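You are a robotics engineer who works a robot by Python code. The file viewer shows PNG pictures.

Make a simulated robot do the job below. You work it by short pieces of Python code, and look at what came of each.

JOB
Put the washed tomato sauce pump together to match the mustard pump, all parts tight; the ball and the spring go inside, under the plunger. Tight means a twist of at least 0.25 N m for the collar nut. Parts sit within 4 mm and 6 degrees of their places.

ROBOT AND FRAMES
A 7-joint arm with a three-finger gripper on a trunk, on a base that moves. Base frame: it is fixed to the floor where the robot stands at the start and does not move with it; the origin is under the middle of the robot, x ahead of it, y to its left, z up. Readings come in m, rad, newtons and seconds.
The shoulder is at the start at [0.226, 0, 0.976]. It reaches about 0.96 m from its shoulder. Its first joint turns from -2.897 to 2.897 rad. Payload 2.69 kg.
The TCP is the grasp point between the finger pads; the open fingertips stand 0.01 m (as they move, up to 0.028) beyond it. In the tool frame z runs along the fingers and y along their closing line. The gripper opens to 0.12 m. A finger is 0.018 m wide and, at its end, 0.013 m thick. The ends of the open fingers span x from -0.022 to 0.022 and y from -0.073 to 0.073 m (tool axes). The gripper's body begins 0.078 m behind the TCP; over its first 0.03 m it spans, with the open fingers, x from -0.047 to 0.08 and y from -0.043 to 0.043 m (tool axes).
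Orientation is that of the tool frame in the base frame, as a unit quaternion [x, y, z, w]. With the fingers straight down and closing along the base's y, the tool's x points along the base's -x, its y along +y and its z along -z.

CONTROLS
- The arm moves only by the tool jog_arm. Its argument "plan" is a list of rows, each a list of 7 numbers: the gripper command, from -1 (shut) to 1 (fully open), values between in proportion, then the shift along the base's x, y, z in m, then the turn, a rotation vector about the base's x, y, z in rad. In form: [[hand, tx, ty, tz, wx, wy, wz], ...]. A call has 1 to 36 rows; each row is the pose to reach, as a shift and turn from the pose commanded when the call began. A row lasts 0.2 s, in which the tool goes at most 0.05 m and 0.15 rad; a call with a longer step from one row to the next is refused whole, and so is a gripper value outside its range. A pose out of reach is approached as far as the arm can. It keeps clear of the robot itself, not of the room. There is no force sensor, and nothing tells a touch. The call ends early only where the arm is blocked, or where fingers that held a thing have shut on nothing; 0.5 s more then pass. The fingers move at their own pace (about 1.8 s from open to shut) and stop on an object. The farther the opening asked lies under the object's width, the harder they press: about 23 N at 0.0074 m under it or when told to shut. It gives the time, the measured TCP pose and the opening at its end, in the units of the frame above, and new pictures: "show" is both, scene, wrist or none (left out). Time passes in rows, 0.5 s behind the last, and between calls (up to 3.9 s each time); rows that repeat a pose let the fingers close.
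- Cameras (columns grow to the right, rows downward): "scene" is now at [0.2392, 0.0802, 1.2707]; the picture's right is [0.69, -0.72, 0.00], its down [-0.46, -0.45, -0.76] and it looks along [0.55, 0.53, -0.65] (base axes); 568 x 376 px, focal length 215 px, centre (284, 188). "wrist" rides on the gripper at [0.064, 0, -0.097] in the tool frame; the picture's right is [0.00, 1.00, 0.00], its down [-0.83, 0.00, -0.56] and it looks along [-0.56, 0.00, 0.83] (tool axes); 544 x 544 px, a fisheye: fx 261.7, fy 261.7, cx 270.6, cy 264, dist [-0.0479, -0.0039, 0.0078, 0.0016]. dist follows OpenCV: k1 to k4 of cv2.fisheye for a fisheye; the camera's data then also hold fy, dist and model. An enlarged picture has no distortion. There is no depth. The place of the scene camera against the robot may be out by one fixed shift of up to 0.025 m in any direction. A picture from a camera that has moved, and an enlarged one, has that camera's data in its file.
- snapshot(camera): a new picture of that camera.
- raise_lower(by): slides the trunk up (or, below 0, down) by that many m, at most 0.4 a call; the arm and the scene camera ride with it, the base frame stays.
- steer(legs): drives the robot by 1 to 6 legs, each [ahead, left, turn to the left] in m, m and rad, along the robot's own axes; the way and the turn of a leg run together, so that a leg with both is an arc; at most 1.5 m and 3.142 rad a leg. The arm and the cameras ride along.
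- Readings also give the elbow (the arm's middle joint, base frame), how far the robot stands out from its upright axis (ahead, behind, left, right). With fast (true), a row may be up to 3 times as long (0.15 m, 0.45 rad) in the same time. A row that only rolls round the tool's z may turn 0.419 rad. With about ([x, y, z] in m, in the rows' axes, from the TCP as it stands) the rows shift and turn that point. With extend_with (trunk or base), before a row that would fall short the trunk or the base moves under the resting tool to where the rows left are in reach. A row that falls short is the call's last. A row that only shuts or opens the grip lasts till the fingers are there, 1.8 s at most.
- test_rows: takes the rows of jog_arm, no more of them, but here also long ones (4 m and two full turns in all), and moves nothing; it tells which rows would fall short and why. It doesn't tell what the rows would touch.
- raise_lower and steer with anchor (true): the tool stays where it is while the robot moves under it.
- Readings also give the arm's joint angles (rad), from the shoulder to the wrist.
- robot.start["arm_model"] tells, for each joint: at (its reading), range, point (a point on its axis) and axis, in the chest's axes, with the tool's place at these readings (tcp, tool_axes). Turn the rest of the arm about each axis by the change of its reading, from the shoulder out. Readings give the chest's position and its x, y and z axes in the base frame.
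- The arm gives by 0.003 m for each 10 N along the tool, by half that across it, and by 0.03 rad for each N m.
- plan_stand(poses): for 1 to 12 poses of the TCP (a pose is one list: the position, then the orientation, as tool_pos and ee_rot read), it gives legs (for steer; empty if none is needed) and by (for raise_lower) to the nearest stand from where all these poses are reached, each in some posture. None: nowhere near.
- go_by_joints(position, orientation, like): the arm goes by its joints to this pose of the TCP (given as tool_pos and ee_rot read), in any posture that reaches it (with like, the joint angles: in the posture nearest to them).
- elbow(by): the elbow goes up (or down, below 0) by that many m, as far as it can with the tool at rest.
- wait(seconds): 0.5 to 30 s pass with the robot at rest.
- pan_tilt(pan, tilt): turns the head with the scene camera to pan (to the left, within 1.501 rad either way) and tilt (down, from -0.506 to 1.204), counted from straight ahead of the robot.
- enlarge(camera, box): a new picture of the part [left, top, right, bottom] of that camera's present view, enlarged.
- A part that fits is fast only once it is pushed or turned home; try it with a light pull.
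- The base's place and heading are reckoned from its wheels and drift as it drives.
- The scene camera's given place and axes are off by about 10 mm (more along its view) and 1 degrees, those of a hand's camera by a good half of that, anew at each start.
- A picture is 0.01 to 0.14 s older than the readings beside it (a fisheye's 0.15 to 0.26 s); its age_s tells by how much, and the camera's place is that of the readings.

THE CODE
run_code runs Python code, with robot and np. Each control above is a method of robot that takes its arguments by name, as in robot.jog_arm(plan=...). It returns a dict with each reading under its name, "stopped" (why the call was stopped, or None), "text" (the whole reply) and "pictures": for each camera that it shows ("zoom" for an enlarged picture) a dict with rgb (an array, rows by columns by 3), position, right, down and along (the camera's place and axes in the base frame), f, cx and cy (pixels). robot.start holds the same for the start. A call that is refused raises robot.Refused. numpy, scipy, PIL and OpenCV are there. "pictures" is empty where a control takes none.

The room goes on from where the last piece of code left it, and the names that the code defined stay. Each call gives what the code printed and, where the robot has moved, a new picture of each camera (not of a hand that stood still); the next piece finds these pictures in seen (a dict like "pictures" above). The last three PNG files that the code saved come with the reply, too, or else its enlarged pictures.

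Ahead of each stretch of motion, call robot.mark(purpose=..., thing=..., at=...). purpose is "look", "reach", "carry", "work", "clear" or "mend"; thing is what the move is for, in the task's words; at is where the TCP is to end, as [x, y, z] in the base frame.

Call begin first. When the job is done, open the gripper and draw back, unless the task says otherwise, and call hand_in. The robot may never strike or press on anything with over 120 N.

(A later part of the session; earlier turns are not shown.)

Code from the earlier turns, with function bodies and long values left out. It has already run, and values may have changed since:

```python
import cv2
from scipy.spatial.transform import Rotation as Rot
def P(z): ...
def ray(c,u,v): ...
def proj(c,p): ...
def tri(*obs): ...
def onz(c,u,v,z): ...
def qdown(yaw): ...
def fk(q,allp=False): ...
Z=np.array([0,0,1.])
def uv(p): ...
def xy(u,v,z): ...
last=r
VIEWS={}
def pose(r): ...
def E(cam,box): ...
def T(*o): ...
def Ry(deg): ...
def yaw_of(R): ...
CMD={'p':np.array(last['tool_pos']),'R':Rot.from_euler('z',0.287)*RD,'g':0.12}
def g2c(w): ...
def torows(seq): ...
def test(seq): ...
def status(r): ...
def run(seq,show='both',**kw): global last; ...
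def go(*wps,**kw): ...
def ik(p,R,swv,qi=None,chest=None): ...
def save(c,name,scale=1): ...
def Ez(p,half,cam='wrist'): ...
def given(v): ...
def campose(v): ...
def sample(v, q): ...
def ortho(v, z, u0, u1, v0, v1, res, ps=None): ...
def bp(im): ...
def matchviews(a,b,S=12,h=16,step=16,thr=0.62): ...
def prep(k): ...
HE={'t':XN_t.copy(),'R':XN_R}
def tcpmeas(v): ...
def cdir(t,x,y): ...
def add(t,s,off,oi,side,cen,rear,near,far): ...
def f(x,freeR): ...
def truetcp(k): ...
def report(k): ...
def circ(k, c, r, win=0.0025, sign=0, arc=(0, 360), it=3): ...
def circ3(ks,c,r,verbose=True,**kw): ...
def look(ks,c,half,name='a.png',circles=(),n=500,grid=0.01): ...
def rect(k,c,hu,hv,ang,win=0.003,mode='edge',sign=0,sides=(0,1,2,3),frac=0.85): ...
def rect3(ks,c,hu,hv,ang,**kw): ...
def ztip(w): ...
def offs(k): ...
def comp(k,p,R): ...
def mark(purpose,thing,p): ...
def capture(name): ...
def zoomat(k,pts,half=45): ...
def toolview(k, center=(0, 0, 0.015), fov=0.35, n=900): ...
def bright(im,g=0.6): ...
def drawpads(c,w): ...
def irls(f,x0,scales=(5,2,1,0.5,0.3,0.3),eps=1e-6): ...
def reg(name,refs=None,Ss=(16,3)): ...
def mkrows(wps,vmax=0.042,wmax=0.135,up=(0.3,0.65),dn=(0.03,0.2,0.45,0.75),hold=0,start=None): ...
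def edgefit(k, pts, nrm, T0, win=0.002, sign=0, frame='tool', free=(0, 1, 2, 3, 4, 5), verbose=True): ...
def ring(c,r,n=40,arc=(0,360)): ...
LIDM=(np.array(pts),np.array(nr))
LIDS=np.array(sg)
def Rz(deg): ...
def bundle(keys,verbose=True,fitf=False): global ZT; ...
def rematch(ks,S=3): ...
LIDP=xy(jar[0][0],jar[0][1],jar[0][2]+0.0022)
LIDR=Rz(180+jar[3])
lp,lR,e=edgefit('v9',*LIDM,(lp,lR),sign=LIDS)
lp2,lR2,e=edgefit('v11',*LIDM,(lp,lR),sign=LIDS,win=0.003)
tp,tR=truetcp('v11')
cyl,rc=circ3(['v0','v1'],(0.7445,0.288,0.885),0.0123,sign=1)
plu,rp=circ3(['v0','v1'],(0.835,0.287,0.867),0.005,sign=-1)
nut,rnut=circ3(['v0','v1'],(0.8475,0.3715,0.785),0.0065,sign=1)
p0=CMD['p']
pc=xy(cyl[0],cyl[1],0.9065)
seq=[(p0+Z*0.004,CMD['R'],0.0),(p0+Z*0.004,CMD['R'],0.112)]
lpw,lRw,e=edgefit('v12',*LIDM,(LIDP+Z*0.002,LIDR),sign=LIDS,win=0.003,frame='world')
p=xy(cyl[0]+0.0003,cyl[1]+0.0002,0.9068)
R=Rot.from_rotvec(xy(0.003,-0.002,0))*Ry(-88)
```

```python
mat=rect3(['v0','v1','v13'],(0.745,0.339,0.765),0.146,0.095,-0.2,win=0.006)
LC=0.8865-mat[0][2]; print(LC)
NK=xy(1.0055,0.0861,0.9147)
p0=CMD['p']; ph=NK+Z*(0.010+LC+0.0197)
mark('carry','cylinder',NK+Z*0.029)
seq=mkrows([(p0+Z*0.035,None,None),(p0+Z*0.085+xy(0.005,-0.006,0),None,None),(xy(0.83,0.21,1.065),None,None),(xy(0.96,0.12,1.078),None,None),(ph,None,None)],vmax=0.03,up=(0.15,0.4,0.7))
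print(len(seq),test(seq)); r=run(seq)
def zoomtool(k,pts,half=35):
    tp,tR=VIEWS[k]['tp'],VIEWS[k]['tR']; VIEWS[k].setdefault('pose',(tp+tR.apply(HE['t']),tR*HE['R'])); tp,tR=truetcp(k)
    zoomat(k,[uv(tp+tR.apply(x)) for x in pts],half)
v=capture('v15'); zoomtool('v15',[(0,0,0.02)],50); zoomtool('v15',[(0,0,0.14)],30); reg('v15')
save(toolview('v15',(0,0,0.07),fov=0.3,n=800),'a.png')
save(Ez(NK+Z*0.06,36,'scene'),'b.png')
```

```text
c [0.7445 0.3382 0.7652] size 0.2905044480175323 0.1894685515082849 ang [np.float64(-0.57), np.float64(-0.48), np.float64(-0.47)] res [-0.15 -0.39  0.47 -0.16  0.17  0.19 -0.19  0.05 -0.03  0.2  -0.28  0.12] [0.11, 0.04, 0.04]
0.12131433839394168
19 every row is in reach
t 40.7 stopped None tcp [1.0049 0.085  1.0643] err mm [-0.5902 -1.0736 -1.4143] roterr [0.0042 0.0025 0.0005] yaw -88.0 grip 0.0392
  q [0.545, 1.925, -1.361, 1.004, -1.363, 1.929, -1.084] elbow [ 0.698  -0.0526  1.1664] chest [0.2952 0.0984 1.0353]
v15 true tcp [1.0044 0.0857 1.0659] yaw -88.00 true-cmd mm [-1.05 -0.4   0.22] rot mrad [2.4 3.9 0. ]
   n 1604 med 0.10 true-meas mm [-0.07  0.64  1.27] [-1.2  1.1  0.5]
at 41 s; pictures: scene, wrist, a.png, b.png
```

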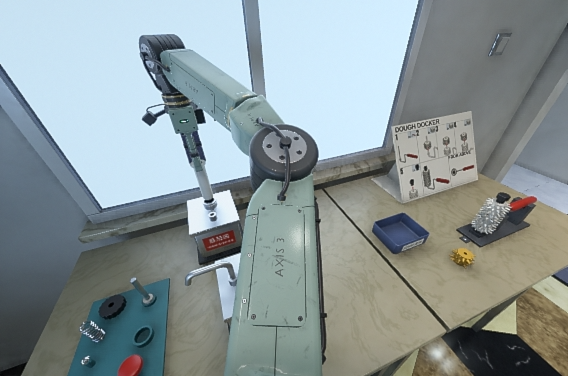

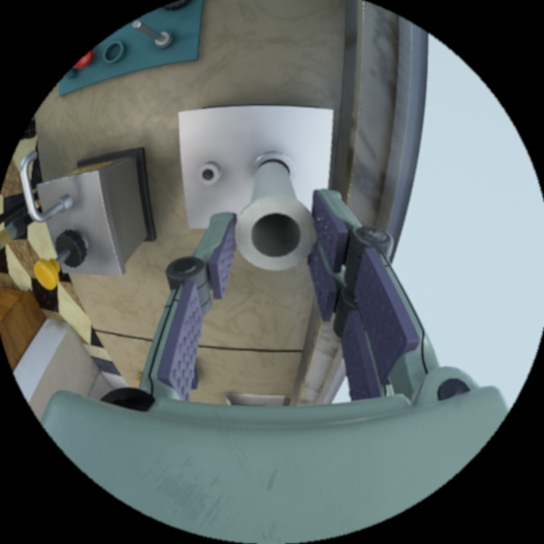

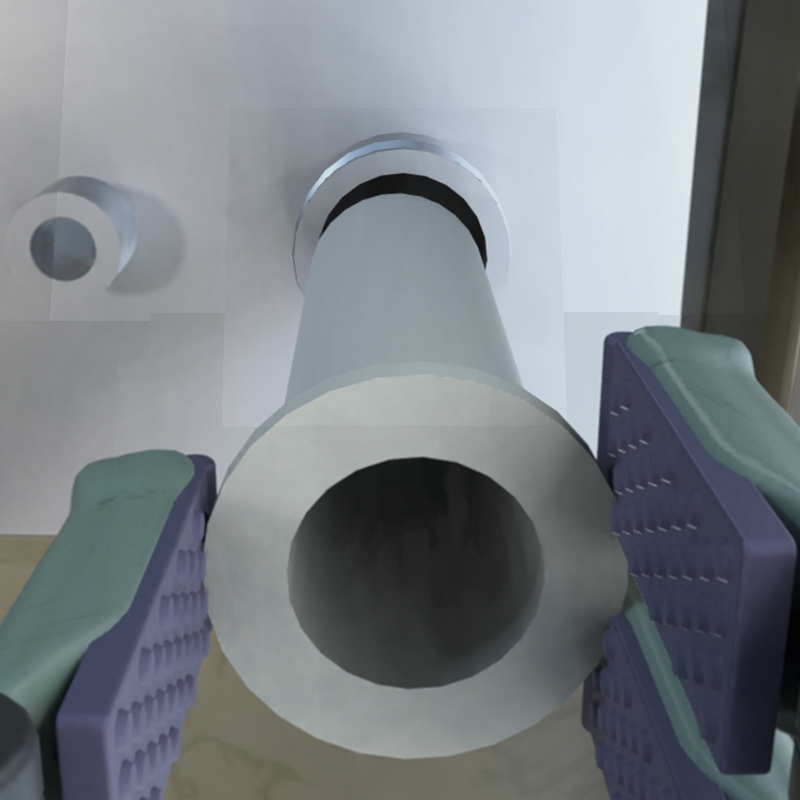

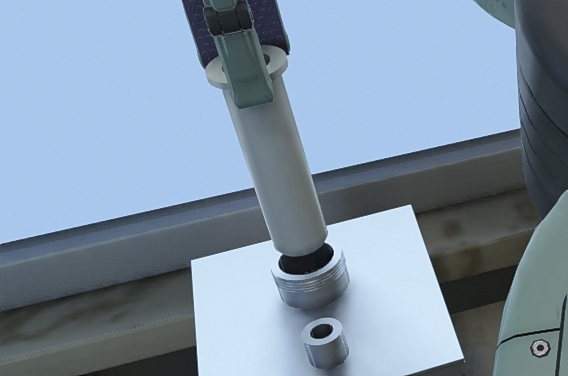

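```python
tp,tR=truetcp('v15'); zt=tp[2]-0.0197
print('flange',circ('v15',(1.005,0.086,zt),0.0123,sign=1))
print('neck bore',circ('v15',uv(NK),0.016,sign=1,arc=(20,160),win=0.0012))
print('socket',circ('v15',(0.9406,0.0845,0.9108),0.0063,sign=1))
for dz in (0,0.003,0.005): print('foot',dz,circ('v15',(1.005,0.086,zt-LC+dz),0.015,sign=-1,arc=(25,150),win=0.002))
lpw,lRw,e=edgefit('v15',*LIDM,(LIDP+Z*0.002,LIDR),sign=LIDS,win=0.003,frame='world',free=(0,1,2,5)); print(uv(lpw),uv((lRw*LIDR.inv()).as_rotvec()),e)
zoomat('v15',[(0.7215,-0.003,0.93),(0.7215,-0.003,0.98),(0.7215,0.062,0.92),(0.7215,0.12,0.96)],30)
ml=rect3(['v2','v15'],(0.7225,0.017,0.893),0.0685,0.0785,0.5,sign=-1,win=0.003,sides=(0,1,3))
look(['v15'],(1.0055,0.0861,zt-LC+0.003),0.025,'a.png',[0.015],n=600)
look(['v1','v2','v15'],(0.722,-0.003,0.923),0.04,'b.png',[0.0064,0.027])
look(['v1','v2','v15'],(0.722,-0.003,0.985),0.04,'c.png',[0.021])
```

```text
flange (array([1.0053, 0.0857, 1.0462]), np.float64(0.012365655314823833), 0.021172850737122967)
neck bore (array([1.0055, 0.0861, 0.9147]), np.float64(0.015998888760980604), 0.030260269115520502)
socket (array([0.9407, 0.0844, 0.9108]), np.float64(0.0062665079590599575), 0.020023931521469425)
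foot 0 (array([1.0045, 0.0844, 0.9249]), np.float64(0.015838600031684174), 0.02133096182687158)
foot 0.003 (array([1.0045, 0.0851, 0.9279]), np.float64(0.015636258722909503), 0.020067285989838063)
foot 0.005 (array([1.0044, 0.0856, 0.9299]), np.float64(0.015504111914552905), 0.020478041018146334)
[0.9858 0.0858 0.8936] [0.     0.     0.0064] 0.10164391196443301
c [0.7245 0.0186 0.8945] size 0.1361392830016364 0.15728145366352456 ang [np.float64(0.69), np.float64(0.69)] res [-0.4  -0.43  0.    0.52  0.4   0.43 -0.   -0.52] [0.08, 0.06]
at 41 s; pictures: a.png, b.png, c.png
```

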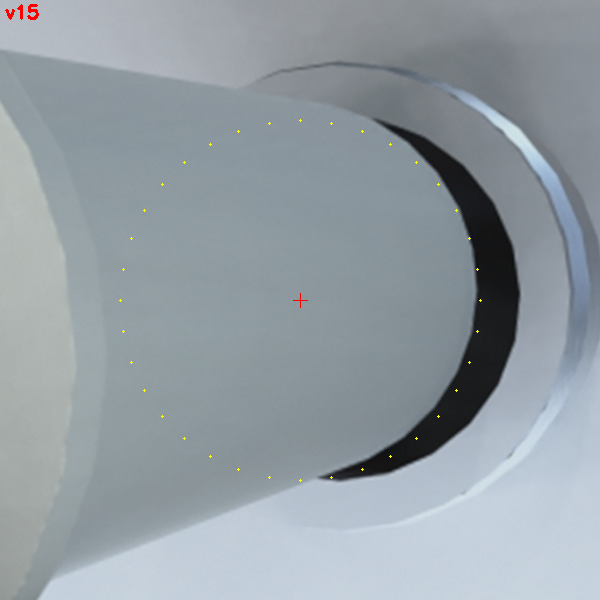

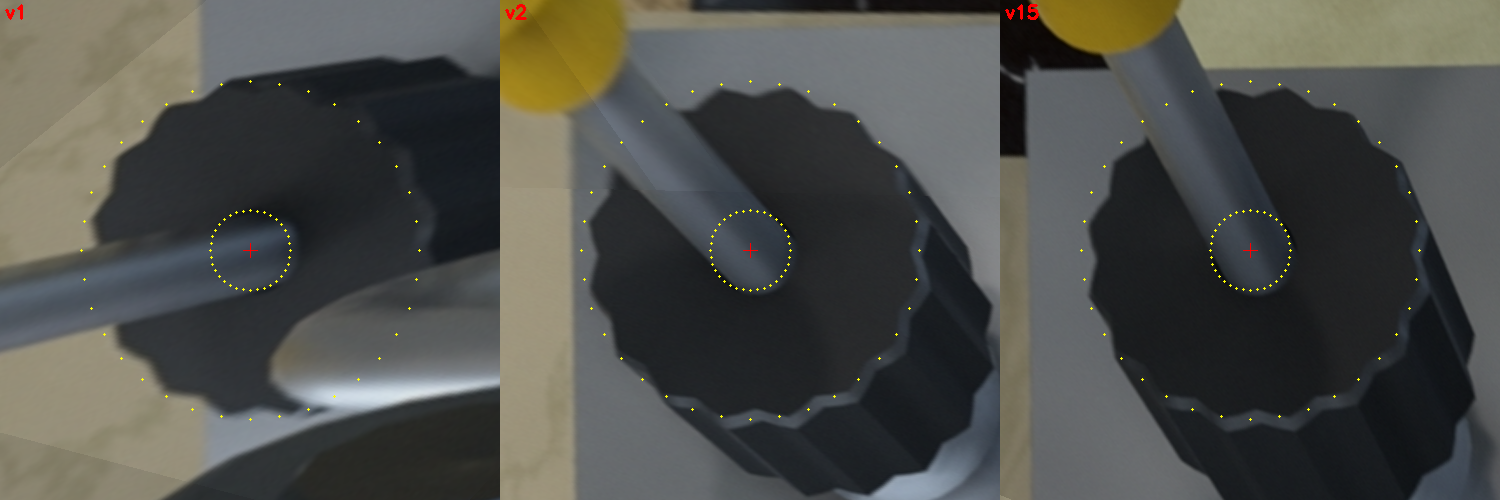

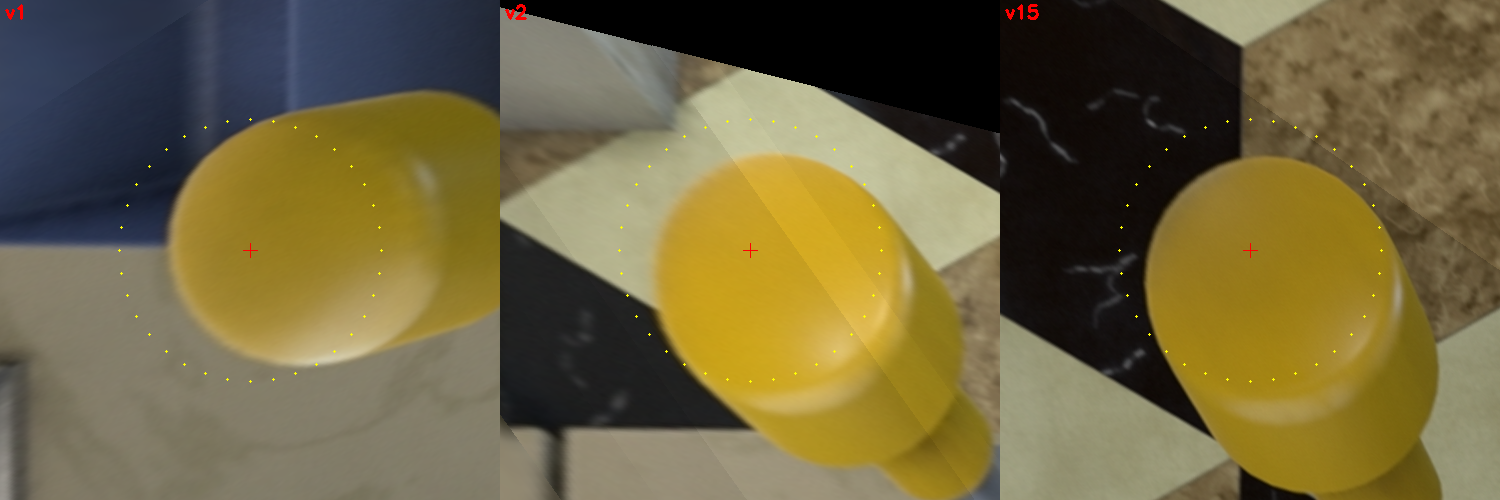

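```python
p=CMD['p']+xy(0.0002,0.0004,0); R=Rot.from_rotvec(xy(0.002,-0.005,0))*CMD['R']
r=go((p-Z*0.006,R,None),(p-Z*0.028,R,None),vmax=0.01,dn=(0.1,0.5))
v=capture('v16'); zoomtool('v16',[(0,0,0.02)],50); reg('v16')
tp,tR=truetcp('v16'); zt=tp[2]-0.0197
print('flange',circ('v16',(1.005,0.086,zt),0.0123,sign=1))
save(toolview('v16',(0,0,0.07),fov=0.3,n=600),'a.png')
save(Ez(NK+Z*0.06,36,'scene'),'b.png')
```

```text
t 42.2 stopped None tcp [1.0057 0.0857 1.0364] err mm [ 0.049  -0.7911 -1.3143] roterr [-0.0045 -0.0002  0.0005] yaw -88.0 grip 0.0392
  q [0.581, 1.887, -1.37, 1.091, -1.375, 1.881, -1.045] elbow [ 0.6959 -0.0646  1.155 ] chest [0.2952 0.0984 1.0353]
v16 true tcp [1.0047 0.0865 1.039 ] yaw -87.96 true-cmd mm [-0.96 -0.    1.24] rot mrad [-4.5 -1.5  0.7]
   n 1467 med 0.10 true-meas mm [-0.72  0.53  2.32] [-0.9 -0.2  1. ]
flange (array([1.0058, 0.0864, 1.0193]), np.float64(0.012383143588827132), 0.020657394677606883)
at 42 s; pictures: scene, wrist, a.png, b.png
```

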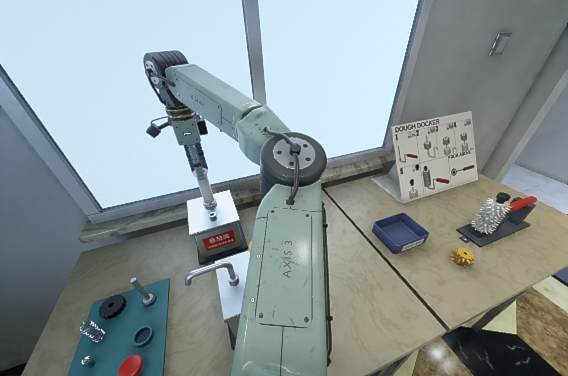

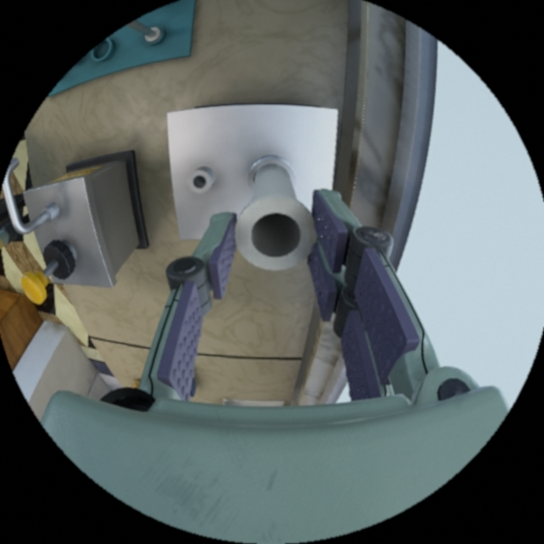

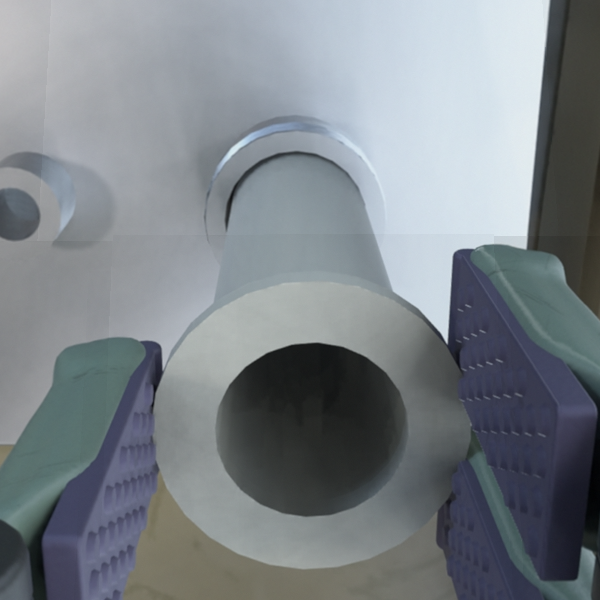

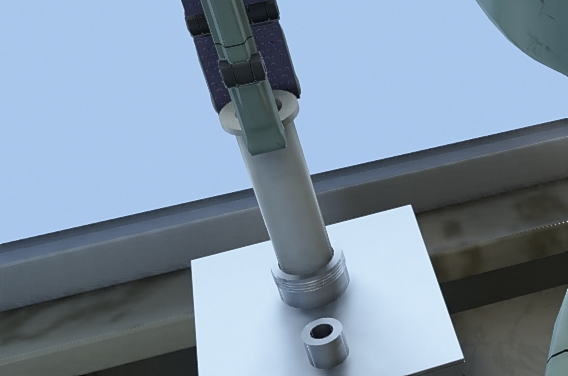

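```python
p=CMD['p']+xy(-0.0004,-0.0002,0); p[2]=0.9436; R=Rot.from_rotvec(xy(0.0,0.002,0))*CMD['R']
r=run(mkrows([(p,R,None)],vmax=0.022,dn=(0.1,0.4,0.7))+[(p,R,0.052)])
v=capture('v17'); zoomtool('v17',[(0,0,0.025)],50); reg('v17')
for z_ in (0.9177,0.9187,0.9197): print('flange',circ('v17',(1.0055,0.086,z_),0.0123,sign=1))
save(Ez(NK,32,'scene'),'b.png')
look(['v0','v1','v13','v14'],(0.730,0.389,0.792),0.015,'a.png',[0.007],n=380)
look(['v0','v1','v13','v14'],(0.7845,0.3883,0.8265),0.02,'c.png',[0.011],n=380)
```

```text
t 44.7 stopped None tcp [1.0035 0.0867 0.9435] err mm [-1.7552  0.4048 -0.1   ] roterr [-0.0006  0.0058  0.0005] yaw -88.0 grip 0.052
  q [0.641, 1.759, -1.435, 1.244, -1.429, 1.756, -0.988] elbow [ 0.6985 -0.0895  1.1051] chest [0.295  0.0983 1.0353]
v17 true tcp [1.0048 0.0868 0.9439] yaw -87.97 true-cmd mm [-0.54  0.48  0.27] rot mrad [-1.4  5.1  0.6]
   n 1207 med 0.09 true-meas mm [ 1.3   0.43 -0.19] [-0.9 -0.4  0.3]
flange (array([1.0059, 0.0856, 0.9177]), np.float64(0.0124174905698559), 0.019936431015501847)
flange (array([1.0058, 0.086 , 0.9187]), np.float64(0.01231558210940717), 0.020173004522060743)
flange (array([1.0058, 0.0865, 0.9197]), np.float64(0.012214276901502188), 0.01996758139543968)
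at 45 s; pictures: scene, wrist, b.png, a.png, c.png
```

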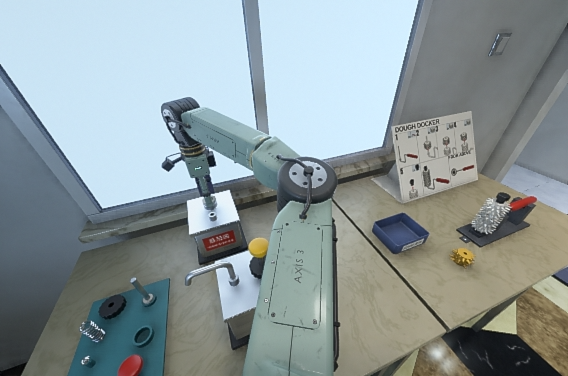

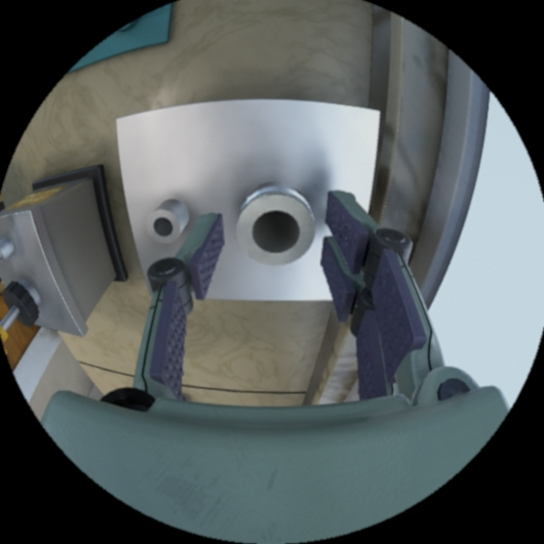

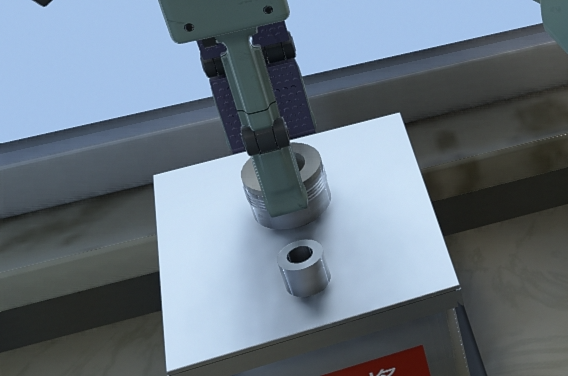

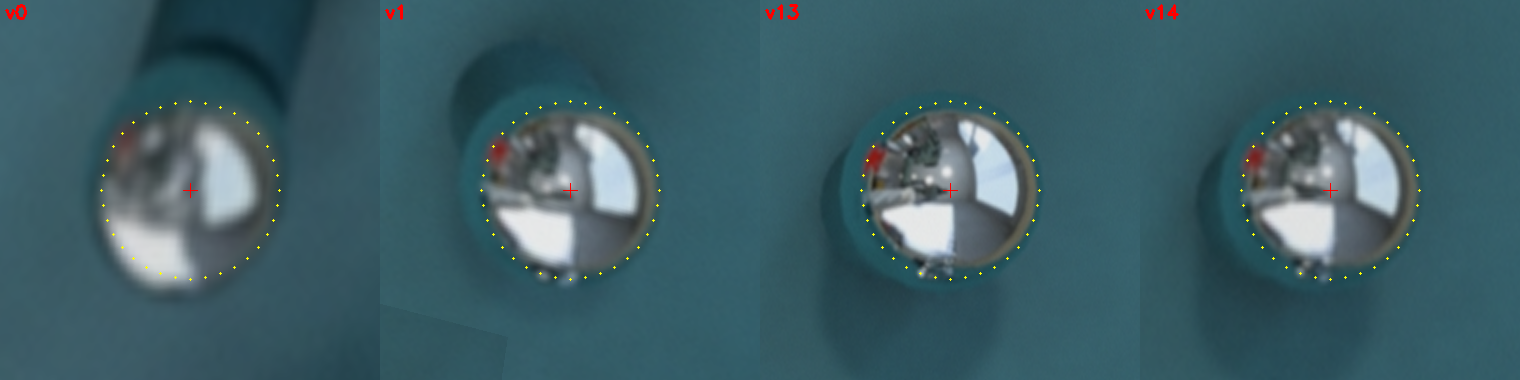

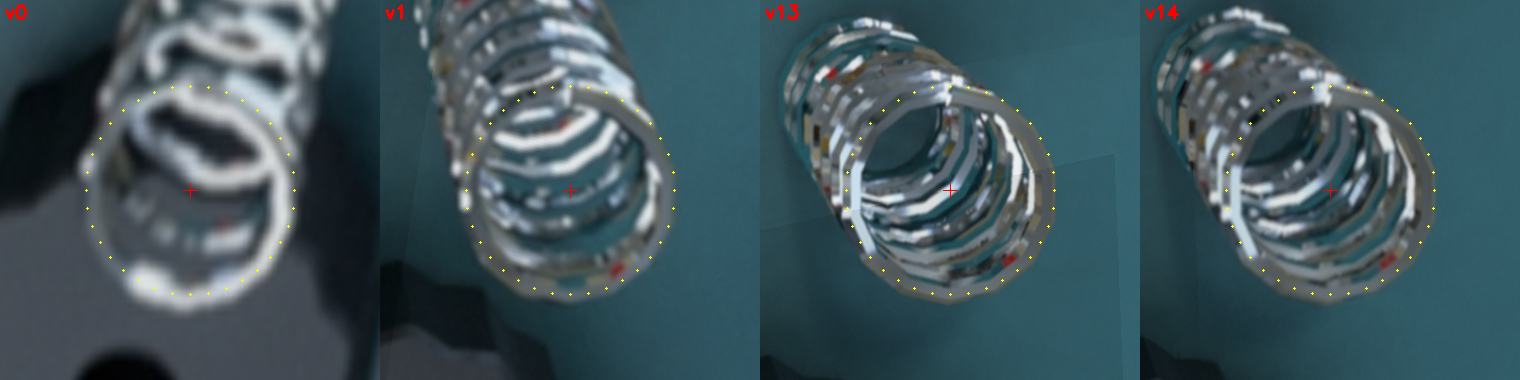

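```python
keys=['v0','v1','v2','v3','v5','v9']
BORE=np.array([1.0058,0.0859,0.9184])
ball=np.array([0.7299,0.3883,0.792])
pb=xy(ball[0]-0.0006,ball[1],0.8150); R=Ry(-88); p0=CMD['p']
mark('reach','ball',pb)
seq=mkrows([(p0+Z*0.018,None,0.052),(xy(0.96,0.135,0.968),R,0.048),(xy(0.80,0.31,0.935),R,0.034),(xy(0.738,0.379,0.885),R,0.029),(pb+Z*0.022,R,0.029)])
print(len(seq),test(seq)); r=run(seq)
v=capture('v18'); zoomat('v18',[ball,(0.7847,0.3883,0.81)],35); reg('v18')
def sph(k,c,half=0.016,n=400):
    tp,tR=truetcp(k); ct=tR.inv().apply(xy(*c)-tp); d=np.linalg.norm(ct-HE['t']); tv=toolview(k,ct,half/d,n); im=bright(tv['rgb']).copy()
    for a in np.radians(np.arange(0,360,12)): cv2.circle(im,(int(n/2+0.008/half*n/2*np.cos(a)),int(n/2+0.008/half*n/2*np.sin(a))),1,(255,255,0),-1)
    return im
save(np.hstack([sph(k,ball) for k in ('v0','v1','v13','v18')]),'a.png')
save(Ez(xy(*ball)+Z*0.02,32,'scene'),'b.png')
```

```text
16 every row is in reach
t 48.2 stopped None tcp [0.7279 0.3888 0.836 ] err mm [-1.4046  0.4554 -1.    ] roterr [-0.0044 -0.0008 -0.0011] yaw -88.1 grip 0.0307
  q [0.276, 1.796, -1.613, 2.012, -1.386, 1.442, 0.103] elbow [0.7414 0.0296 1.1105] chest [0.2951 0.0984 1.0353]
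v18 true tcp [0.7299 0.3891 0.8391] yaw -88.10 true-cmd mm [0.59 0.8  2.05] rot mrad [-4.1 -2.7 -1.7]
   n 562 med 0.10 true-meas mm [2.2  0.76 2.77] [-0.7 -0.9  0.1]
at 48 s; pictures: scene, wrist, a.png, b.png
```

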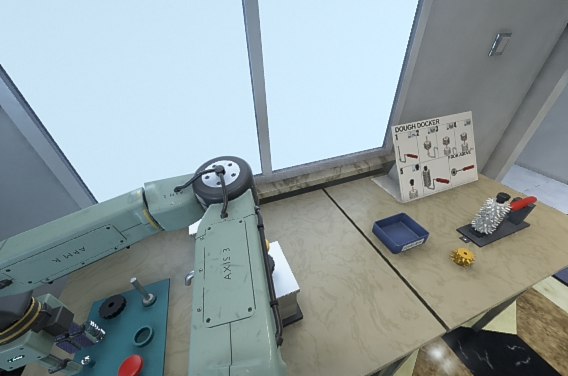

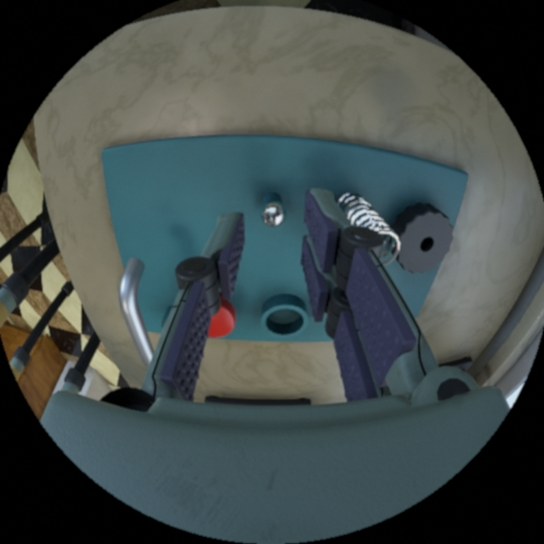

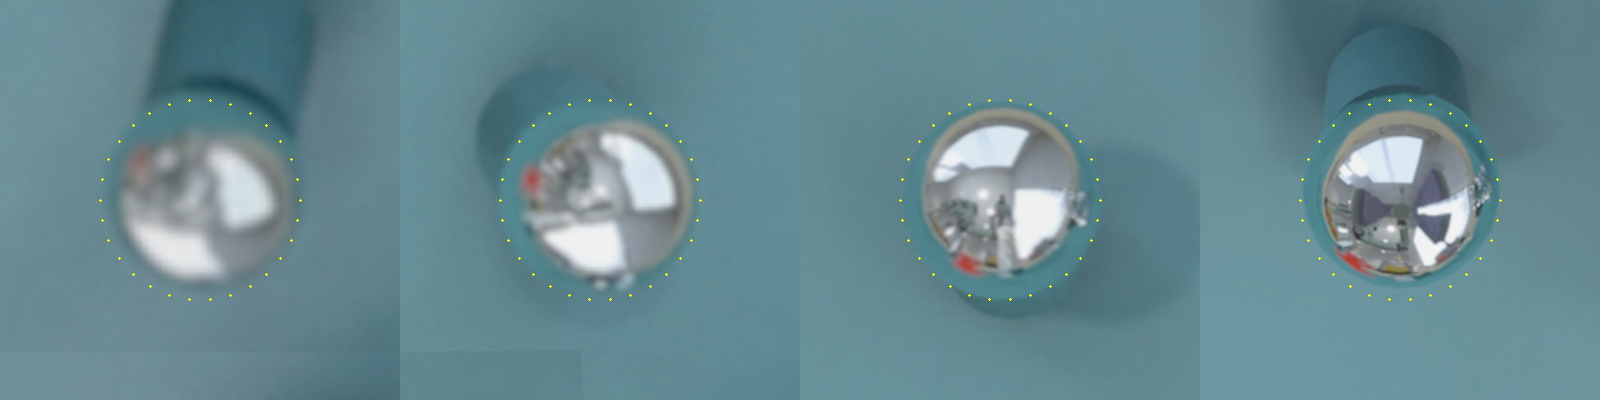

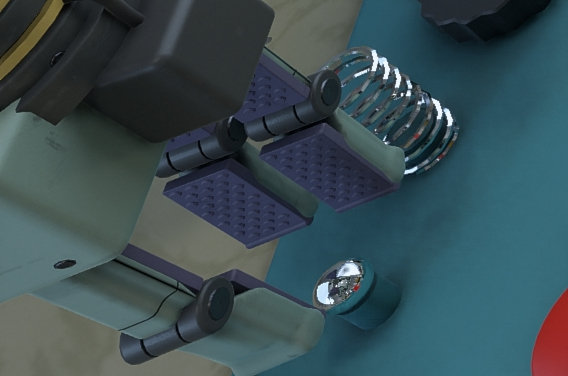

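```python
ball=np.array([0.7299,0.3885,0.7908])
p=xy(0.7288,0.3879,0.8130); R=CMD['R']
r=run(mkrows([(p,R,0.027)],vmax=0.025)+[(p,R,0.008)])
v=capture('v19'); zoomat('v19',[ball,(0.7847,0.3883,0.81)],35); reg('v19')
save(drawpads(toolview('v19',(0,0,0.02),fov=0.25,n=600),last['grip_width']),'a.png')
save(Ez(xy(*ball)+Z*0.02,32,'scene'),'b.png')
```

```text
t 50.3 stopped None tcp [0.7289 0.387  0.8111] err mm [ 0.1147 -0.9254 -1.9   ] roterr [ 0.0016  0.0012 -0.0011] yaw -88.1 grip 0.0148
  q [0.272, 1.765, -1.658, 2.019, -1.429, 1.408, 0.11] elbow [0.7482 0.0309 1.0993] chest [0.2951 0.0984 1.0353]
v19 true tcp [0.7288 0.3881 0.8128] yaw -88.05 true-cmd mm [ 0.01  0.2  -0.19] rot mrad [-1.9  2.2 -1. ]
   n 414 med 0.09 true-meas mm [1.07 1.04 0.45] [-2.5  1.5  0.9]
at 50 s; pictures: scene, wrist, a.png, b.png
```

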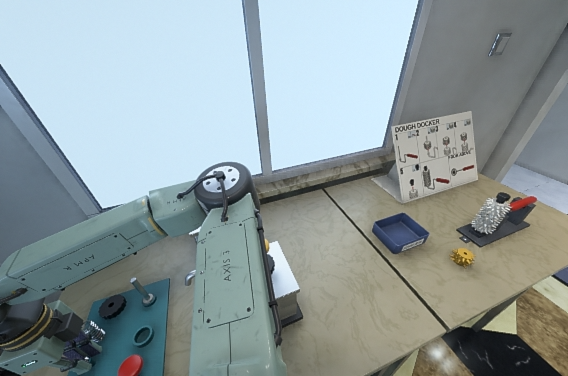

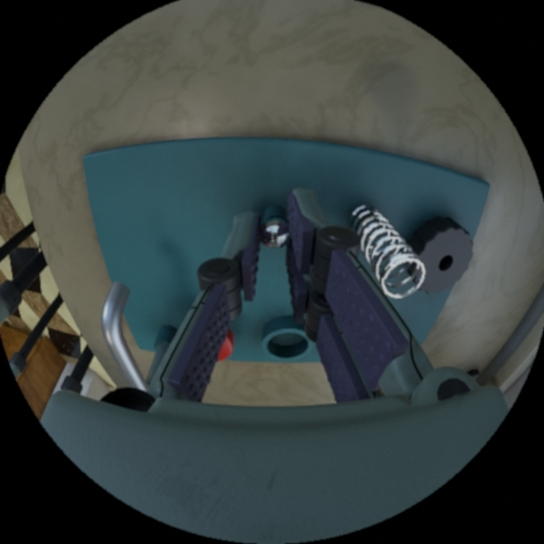

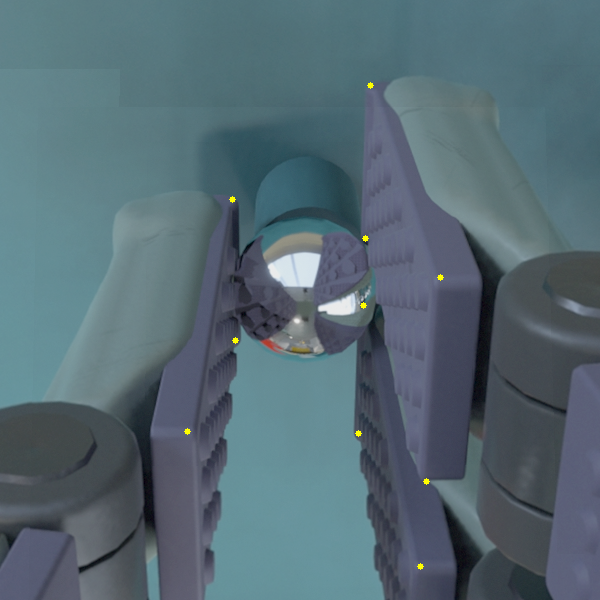

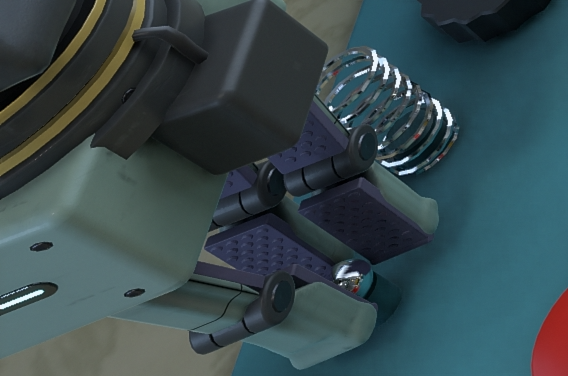

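```python
p0=CMD['p']; pt=xy(BORE[0]-0.0002,BORE[1]-0.0003,0.9478)
mark('carry','ball',pt)
seq=mkrows([(p0+Z*0.05,None,None),(xy(0.742,0.375,0.90),None,None),(xy(0.80,0.31,0.94),None,None),(xy(0.96,0.135,0.972),None,None),(pt+Z*0.014,None,None),(pt,None,None)],vmax=0.035,up=(0.15,0.4,0.7))
print(len(seq),test(seq)); r=run(seq)
v=capture('v20'); zoomtool('v20',[(0,0,0.025)],45); reg('v20')
save(toolview('v20',(0,0,0.025),fov=0.25,n=600),'a.png')
```

```text
19 every row is in reach
t 54.4 stopped None tcp [1.0065 0.085  0.9487] err mm [ 0.861  -0.6347  0.9   ] roterr [-0.0012  0.0016 -0.0011] yaw -88.1 grip 0.0148
  q [0.641, 1.805, -1.485, 1.234, -1.375, 1.728, -0.998] elbow [ 0.6922 -0.0894  1.1242] chest [0.2952 0.0984 1.0353]
v20 true tcp [1.0052 0.0853 0.9494] yaw -88.05 true-cmd mm [-0.41 -0.28  1.61] rot mrad [-1.9  1.6 -0.8]
   n 1231 med 0.09 true-meas mm [0.04 0.11 0.2 ] [-1.8  0.1  0.3]
at 54 s; pictures: scene, wrist, a.png
```

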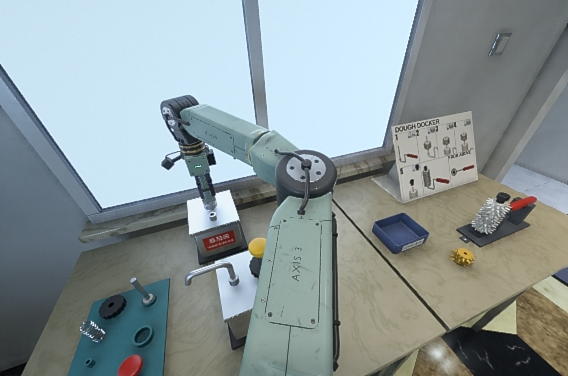

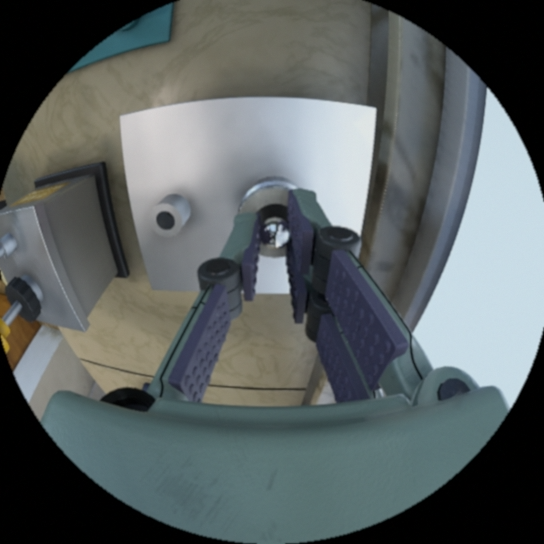

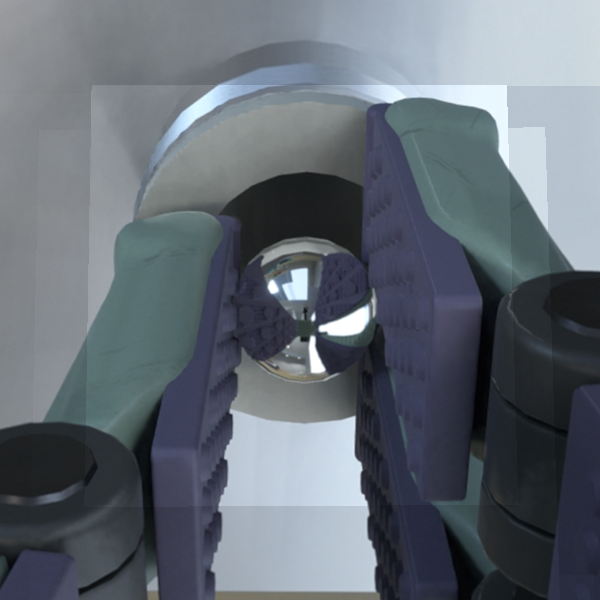

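```python
p=CMD['p']; R=CMD['R']
mark('clear','ball',p)
r=run([(p,R,0.037)])
v=capture('v21'); zoomtool('v21',[(0,0,0.025)],45)
save(np.hstack([bright(toolview('v21',(0,0,0.025),fov=0.25,n=544)['rgb']),v['w']['rgb']]),'a.png')
spr=np.array([0.7847,0.3883,0.828])
ps=xy(spr[0]-0.0004,spr[1]-0.0002,0.8440)
mark('reach','spring',ps)
seq=mkrows([(p+Z*0.014,None,None),(xy(0.965,0.14,0.966),R,None),(xy(0.835,0.32,0.935),R,None),(xy(0.79,0.381,0.90),R,None),(ps+Z*0.022,R,None)])
print(len(seq),test(seq)); r=run(seq)
v=capture('v22'); zoomat('v22',[(0.7847,0.3883,0.80),nut],40); reg('v22')
look(['v13','v22'],spr,0.02,'b.png',[0.01125],n=400)
look(['v13','v22'],(spr[0],spr[1],0.7665),0.02,'c.png',[0.01125],n=400)
```

```text
t 55.2 stopped None tcp [1.0064 0.0849 0.9487] err mm [ 0.8315 -0.7303  0.9   ] roterr [ 0.0016  0.0012 -0.0011] yaw -88.1 grip 0.0365
  q [0.641, 1.805, -1.485, 1.234, -1.375, 1.728, -0.998] elbow [ 0.6922 -0.0894  1.1242] chest [0.295  0.0983 1.0353]
14 every row is in reach
t 58.3 stopped None tcp [0.7834 0.3878 0.8639] err mm [-0.9046 -0.2881 -2.1   ] roterr [-0.0012  0.0016 -0.0011] yaw -88.1 grip 0.0365
  q [0.279, 1.787, -1.567, 1.85, -1.36, 1.517, -0.052] elbow [0.742  0.0291 1.1127] chest [0.2952 0.0984 1.0359]
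v22 true tcp [0.7823 0.3877 0.8663] yaw -88.06 true-cmd mm [-2.   -0.4   0.34] rot mrad [-3.9  1.5 -1. ]
   n 632 med 0.09 true-meas mm [-0.33  0.7   1.63] [-3.2  0.7  0.8]
at 58 s; pictures: scene, wrist, a.png, b.png, c.png
```

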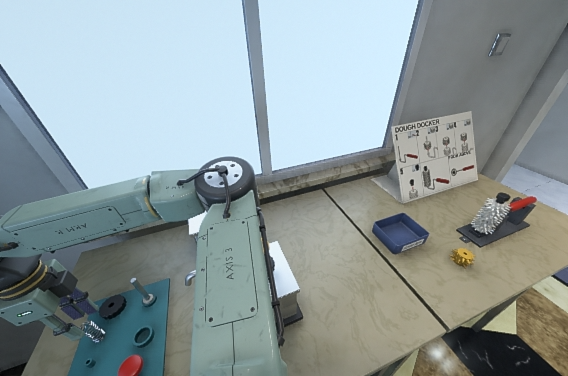

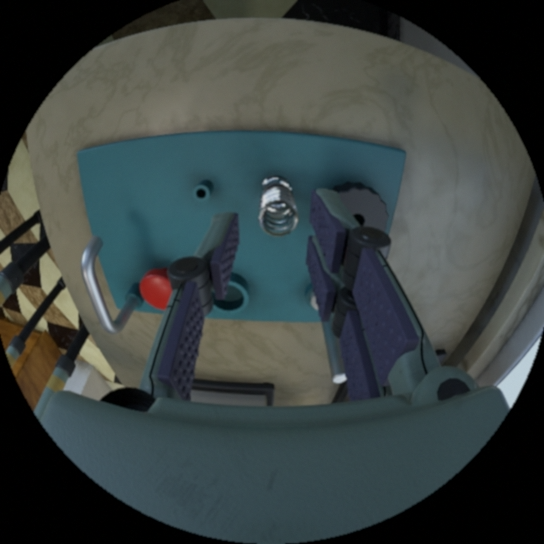

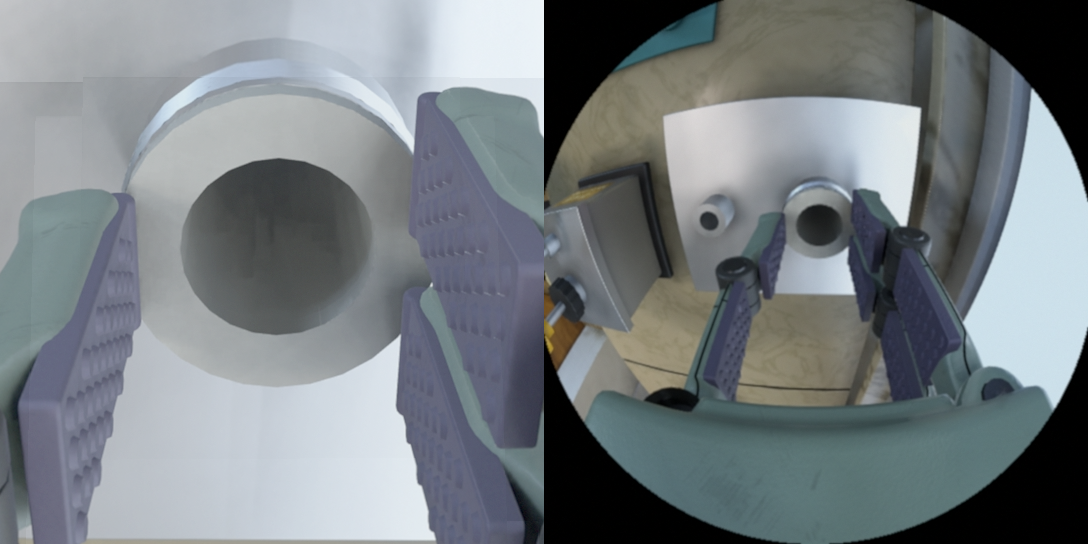

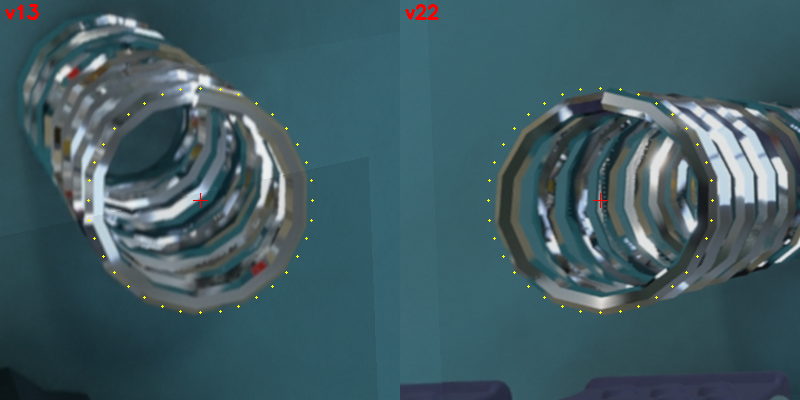

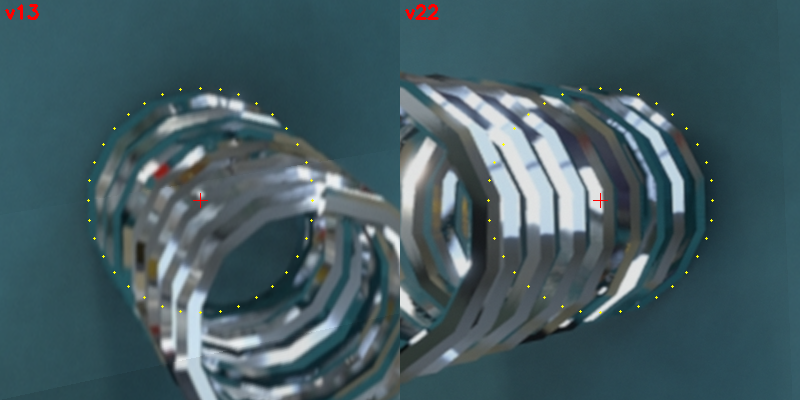

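```python
p=ps+xy(0.0016,0.0005,-0.0012); R=Rot.from_rotvec(xy(0.002,-0.0015,0))*CMD['R']
r=run(mkrows([(p,R,0.033)],vmax=0.025)+[(p,R,0.015)])
v=capture('v23'); zoomat('v23',[(0.7847,0.3883,0.80)],45); reg('v23')
save(drawpads(toolview('v23',(0,0,0.04),fov=0.25,n=600),last['grip_width']),'a.png')
save(Ez(xy(*spr)-Z*0.02,32,'scene'),'b.png')
```

```text
t 60.3 stopped None tcp [0.7856 0.3885 0.8423] err mm [-0.3053 -0.1077 -0.5   ] roterr [-0.0032  0.0031 -0.0011] yaw -88.1 grip 0.0217
  q [0.276, 1.759, -1.606, 1.854, -1.396, 1.489, -0.051] elbow [0.7453 0.0306 1.1007] chest [0.295  0.0983 1.0359]
v23 true tcp [0.7856 0.3882 0.8422] yaw -88.05 true-cmd mm [-0.29 -0.42 -0.56] rot mrad [-4.9  3.9 -0.9]
   n 568 med 0.10 true-meas mm [ 0.85  0.29 -0.28] [-1.3  0.7  1.4]
at 60 s; pictures: scene, wrist, a.png, b.png
```

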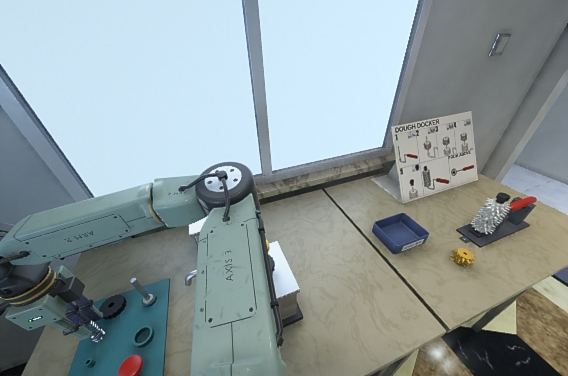

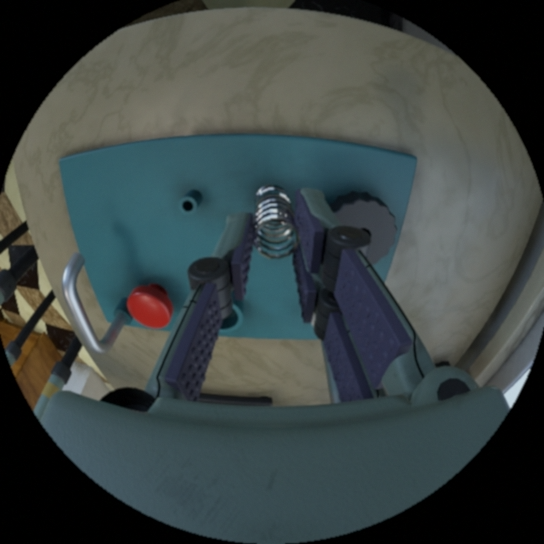

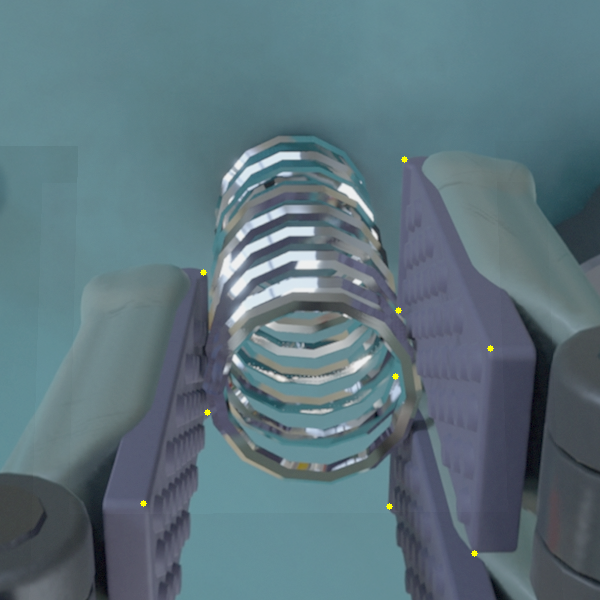

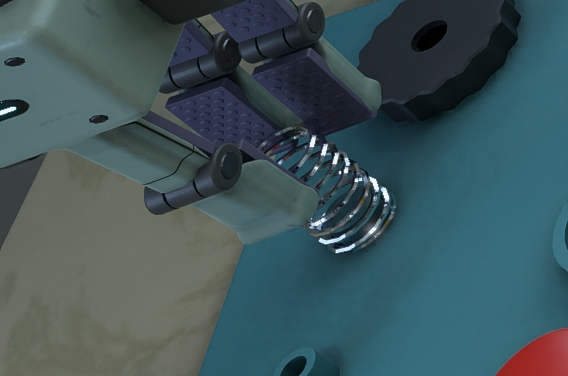

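```python
p0=CMD['p']; pt=xy(BORE[0]-0.0002,BORE[1],1.0015)
mark('carry','spring',xy(BORE[0],BORE[1],0.948))
seq=mkrows([(p0+Z*0.05,None,None),(xy(0.797,0.372,0.94),None,None),(xy(0.84,0.315,0.985),None,None),(xy(0.97,0.135,1.02),None,None),(pt+Z*0.01,None,None),(pt,None,None)],vmax=0.035,up=(0.15,0.4,0.7))
print(len(seq),test(seq)); r=run(seq)
v=capture('v24'); zoomtool('v24',[(0,0,0.03)],45); zoomtool('v24',[(0,0,0.075)],30); reg('v24')
def toolortho(k,z,half=0.02,n=500,c=(0,0),circles=()):
    xs=(np.arange(n)+0.5-n/2)*2*half/n; X=np.zeros((n,n,3)); X[...,0]=c[0]-xs[:,None]; X[...,1]=c[1]+xs[None,:]; X[...,2]=z
    im=sample(VIEWS[k],(X-HE['t'])@HE['R'].as_matrix()).copy(); cv2.drawMarker(im,(n//2,n//2),(255,0,0),cv2.MARKER_CROSS,14,1)
    for r_ in circles:
        for a in np.radians(np.arange(0,360,10)): cv2.circle(im,(int(round(n/2+r_/half*n/2*np.cos(a))),int(round(n/2+r_/half*n/2*np.sin(a)))),1,(255,255,0),-1)
    return im
save(np.vstack([np.hstack([toolortho(k,z_,circles=[0.011]) for k in ('v23','v24')]) for z_ in (0.0757,0.0145)]),'a.png')
print(circ('v24',BORE,0.0205,arc=(10,170),win=0.0008),circ('v24',BORE,0.0123,sign=1,arc=(30,150),win=0.0008))
tp,tR=truetcp('v24'); print('axis at foot',uv(tp+tR.apply([0,0,0.0757])))
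save(Ez(NK+Z*0.03,32,'scene'),'b.png')
```

```text
19 every row is in reach
t 64.5 stopped None tcp [1.0038 0.0846 1.0005] err mm [-1.7568 -1.2763 -1.    ] roterr [-0.0008 -0.0001 -0.0011] yaw -88.1 grip 0.0217
  q [0.613, 1.859, -1.424, 1.159, -1.358, 1.815, -1.023] elbow [ 0.6954 -0.0753  1.141 ] chest [0.295  0.0983 1.0359]
v24 true tcp [1.004  0.0856 1.0019] yaw -88.04 true-cmd mm [-1.6  -0.32  0.43] rot mrad [-2.3  1.2 -0.7]
   n 1460 med 0.08 true-meas mm [0.85 0.55 0.65] [-2.  -0.   1.4]
(array([1.006 , 0.0857, 0.9184]), np.float64(0.020590245229037074), 0.045904623189834196) (array([1.0059, 0.0858, 0.9184]), np.float64(0.012385213285059794), 0.020061960373511656)
axis at foot [1.004  0.0856 0.9262]
at 65 s; pictures: scene, wrist, a.png, b.png
```

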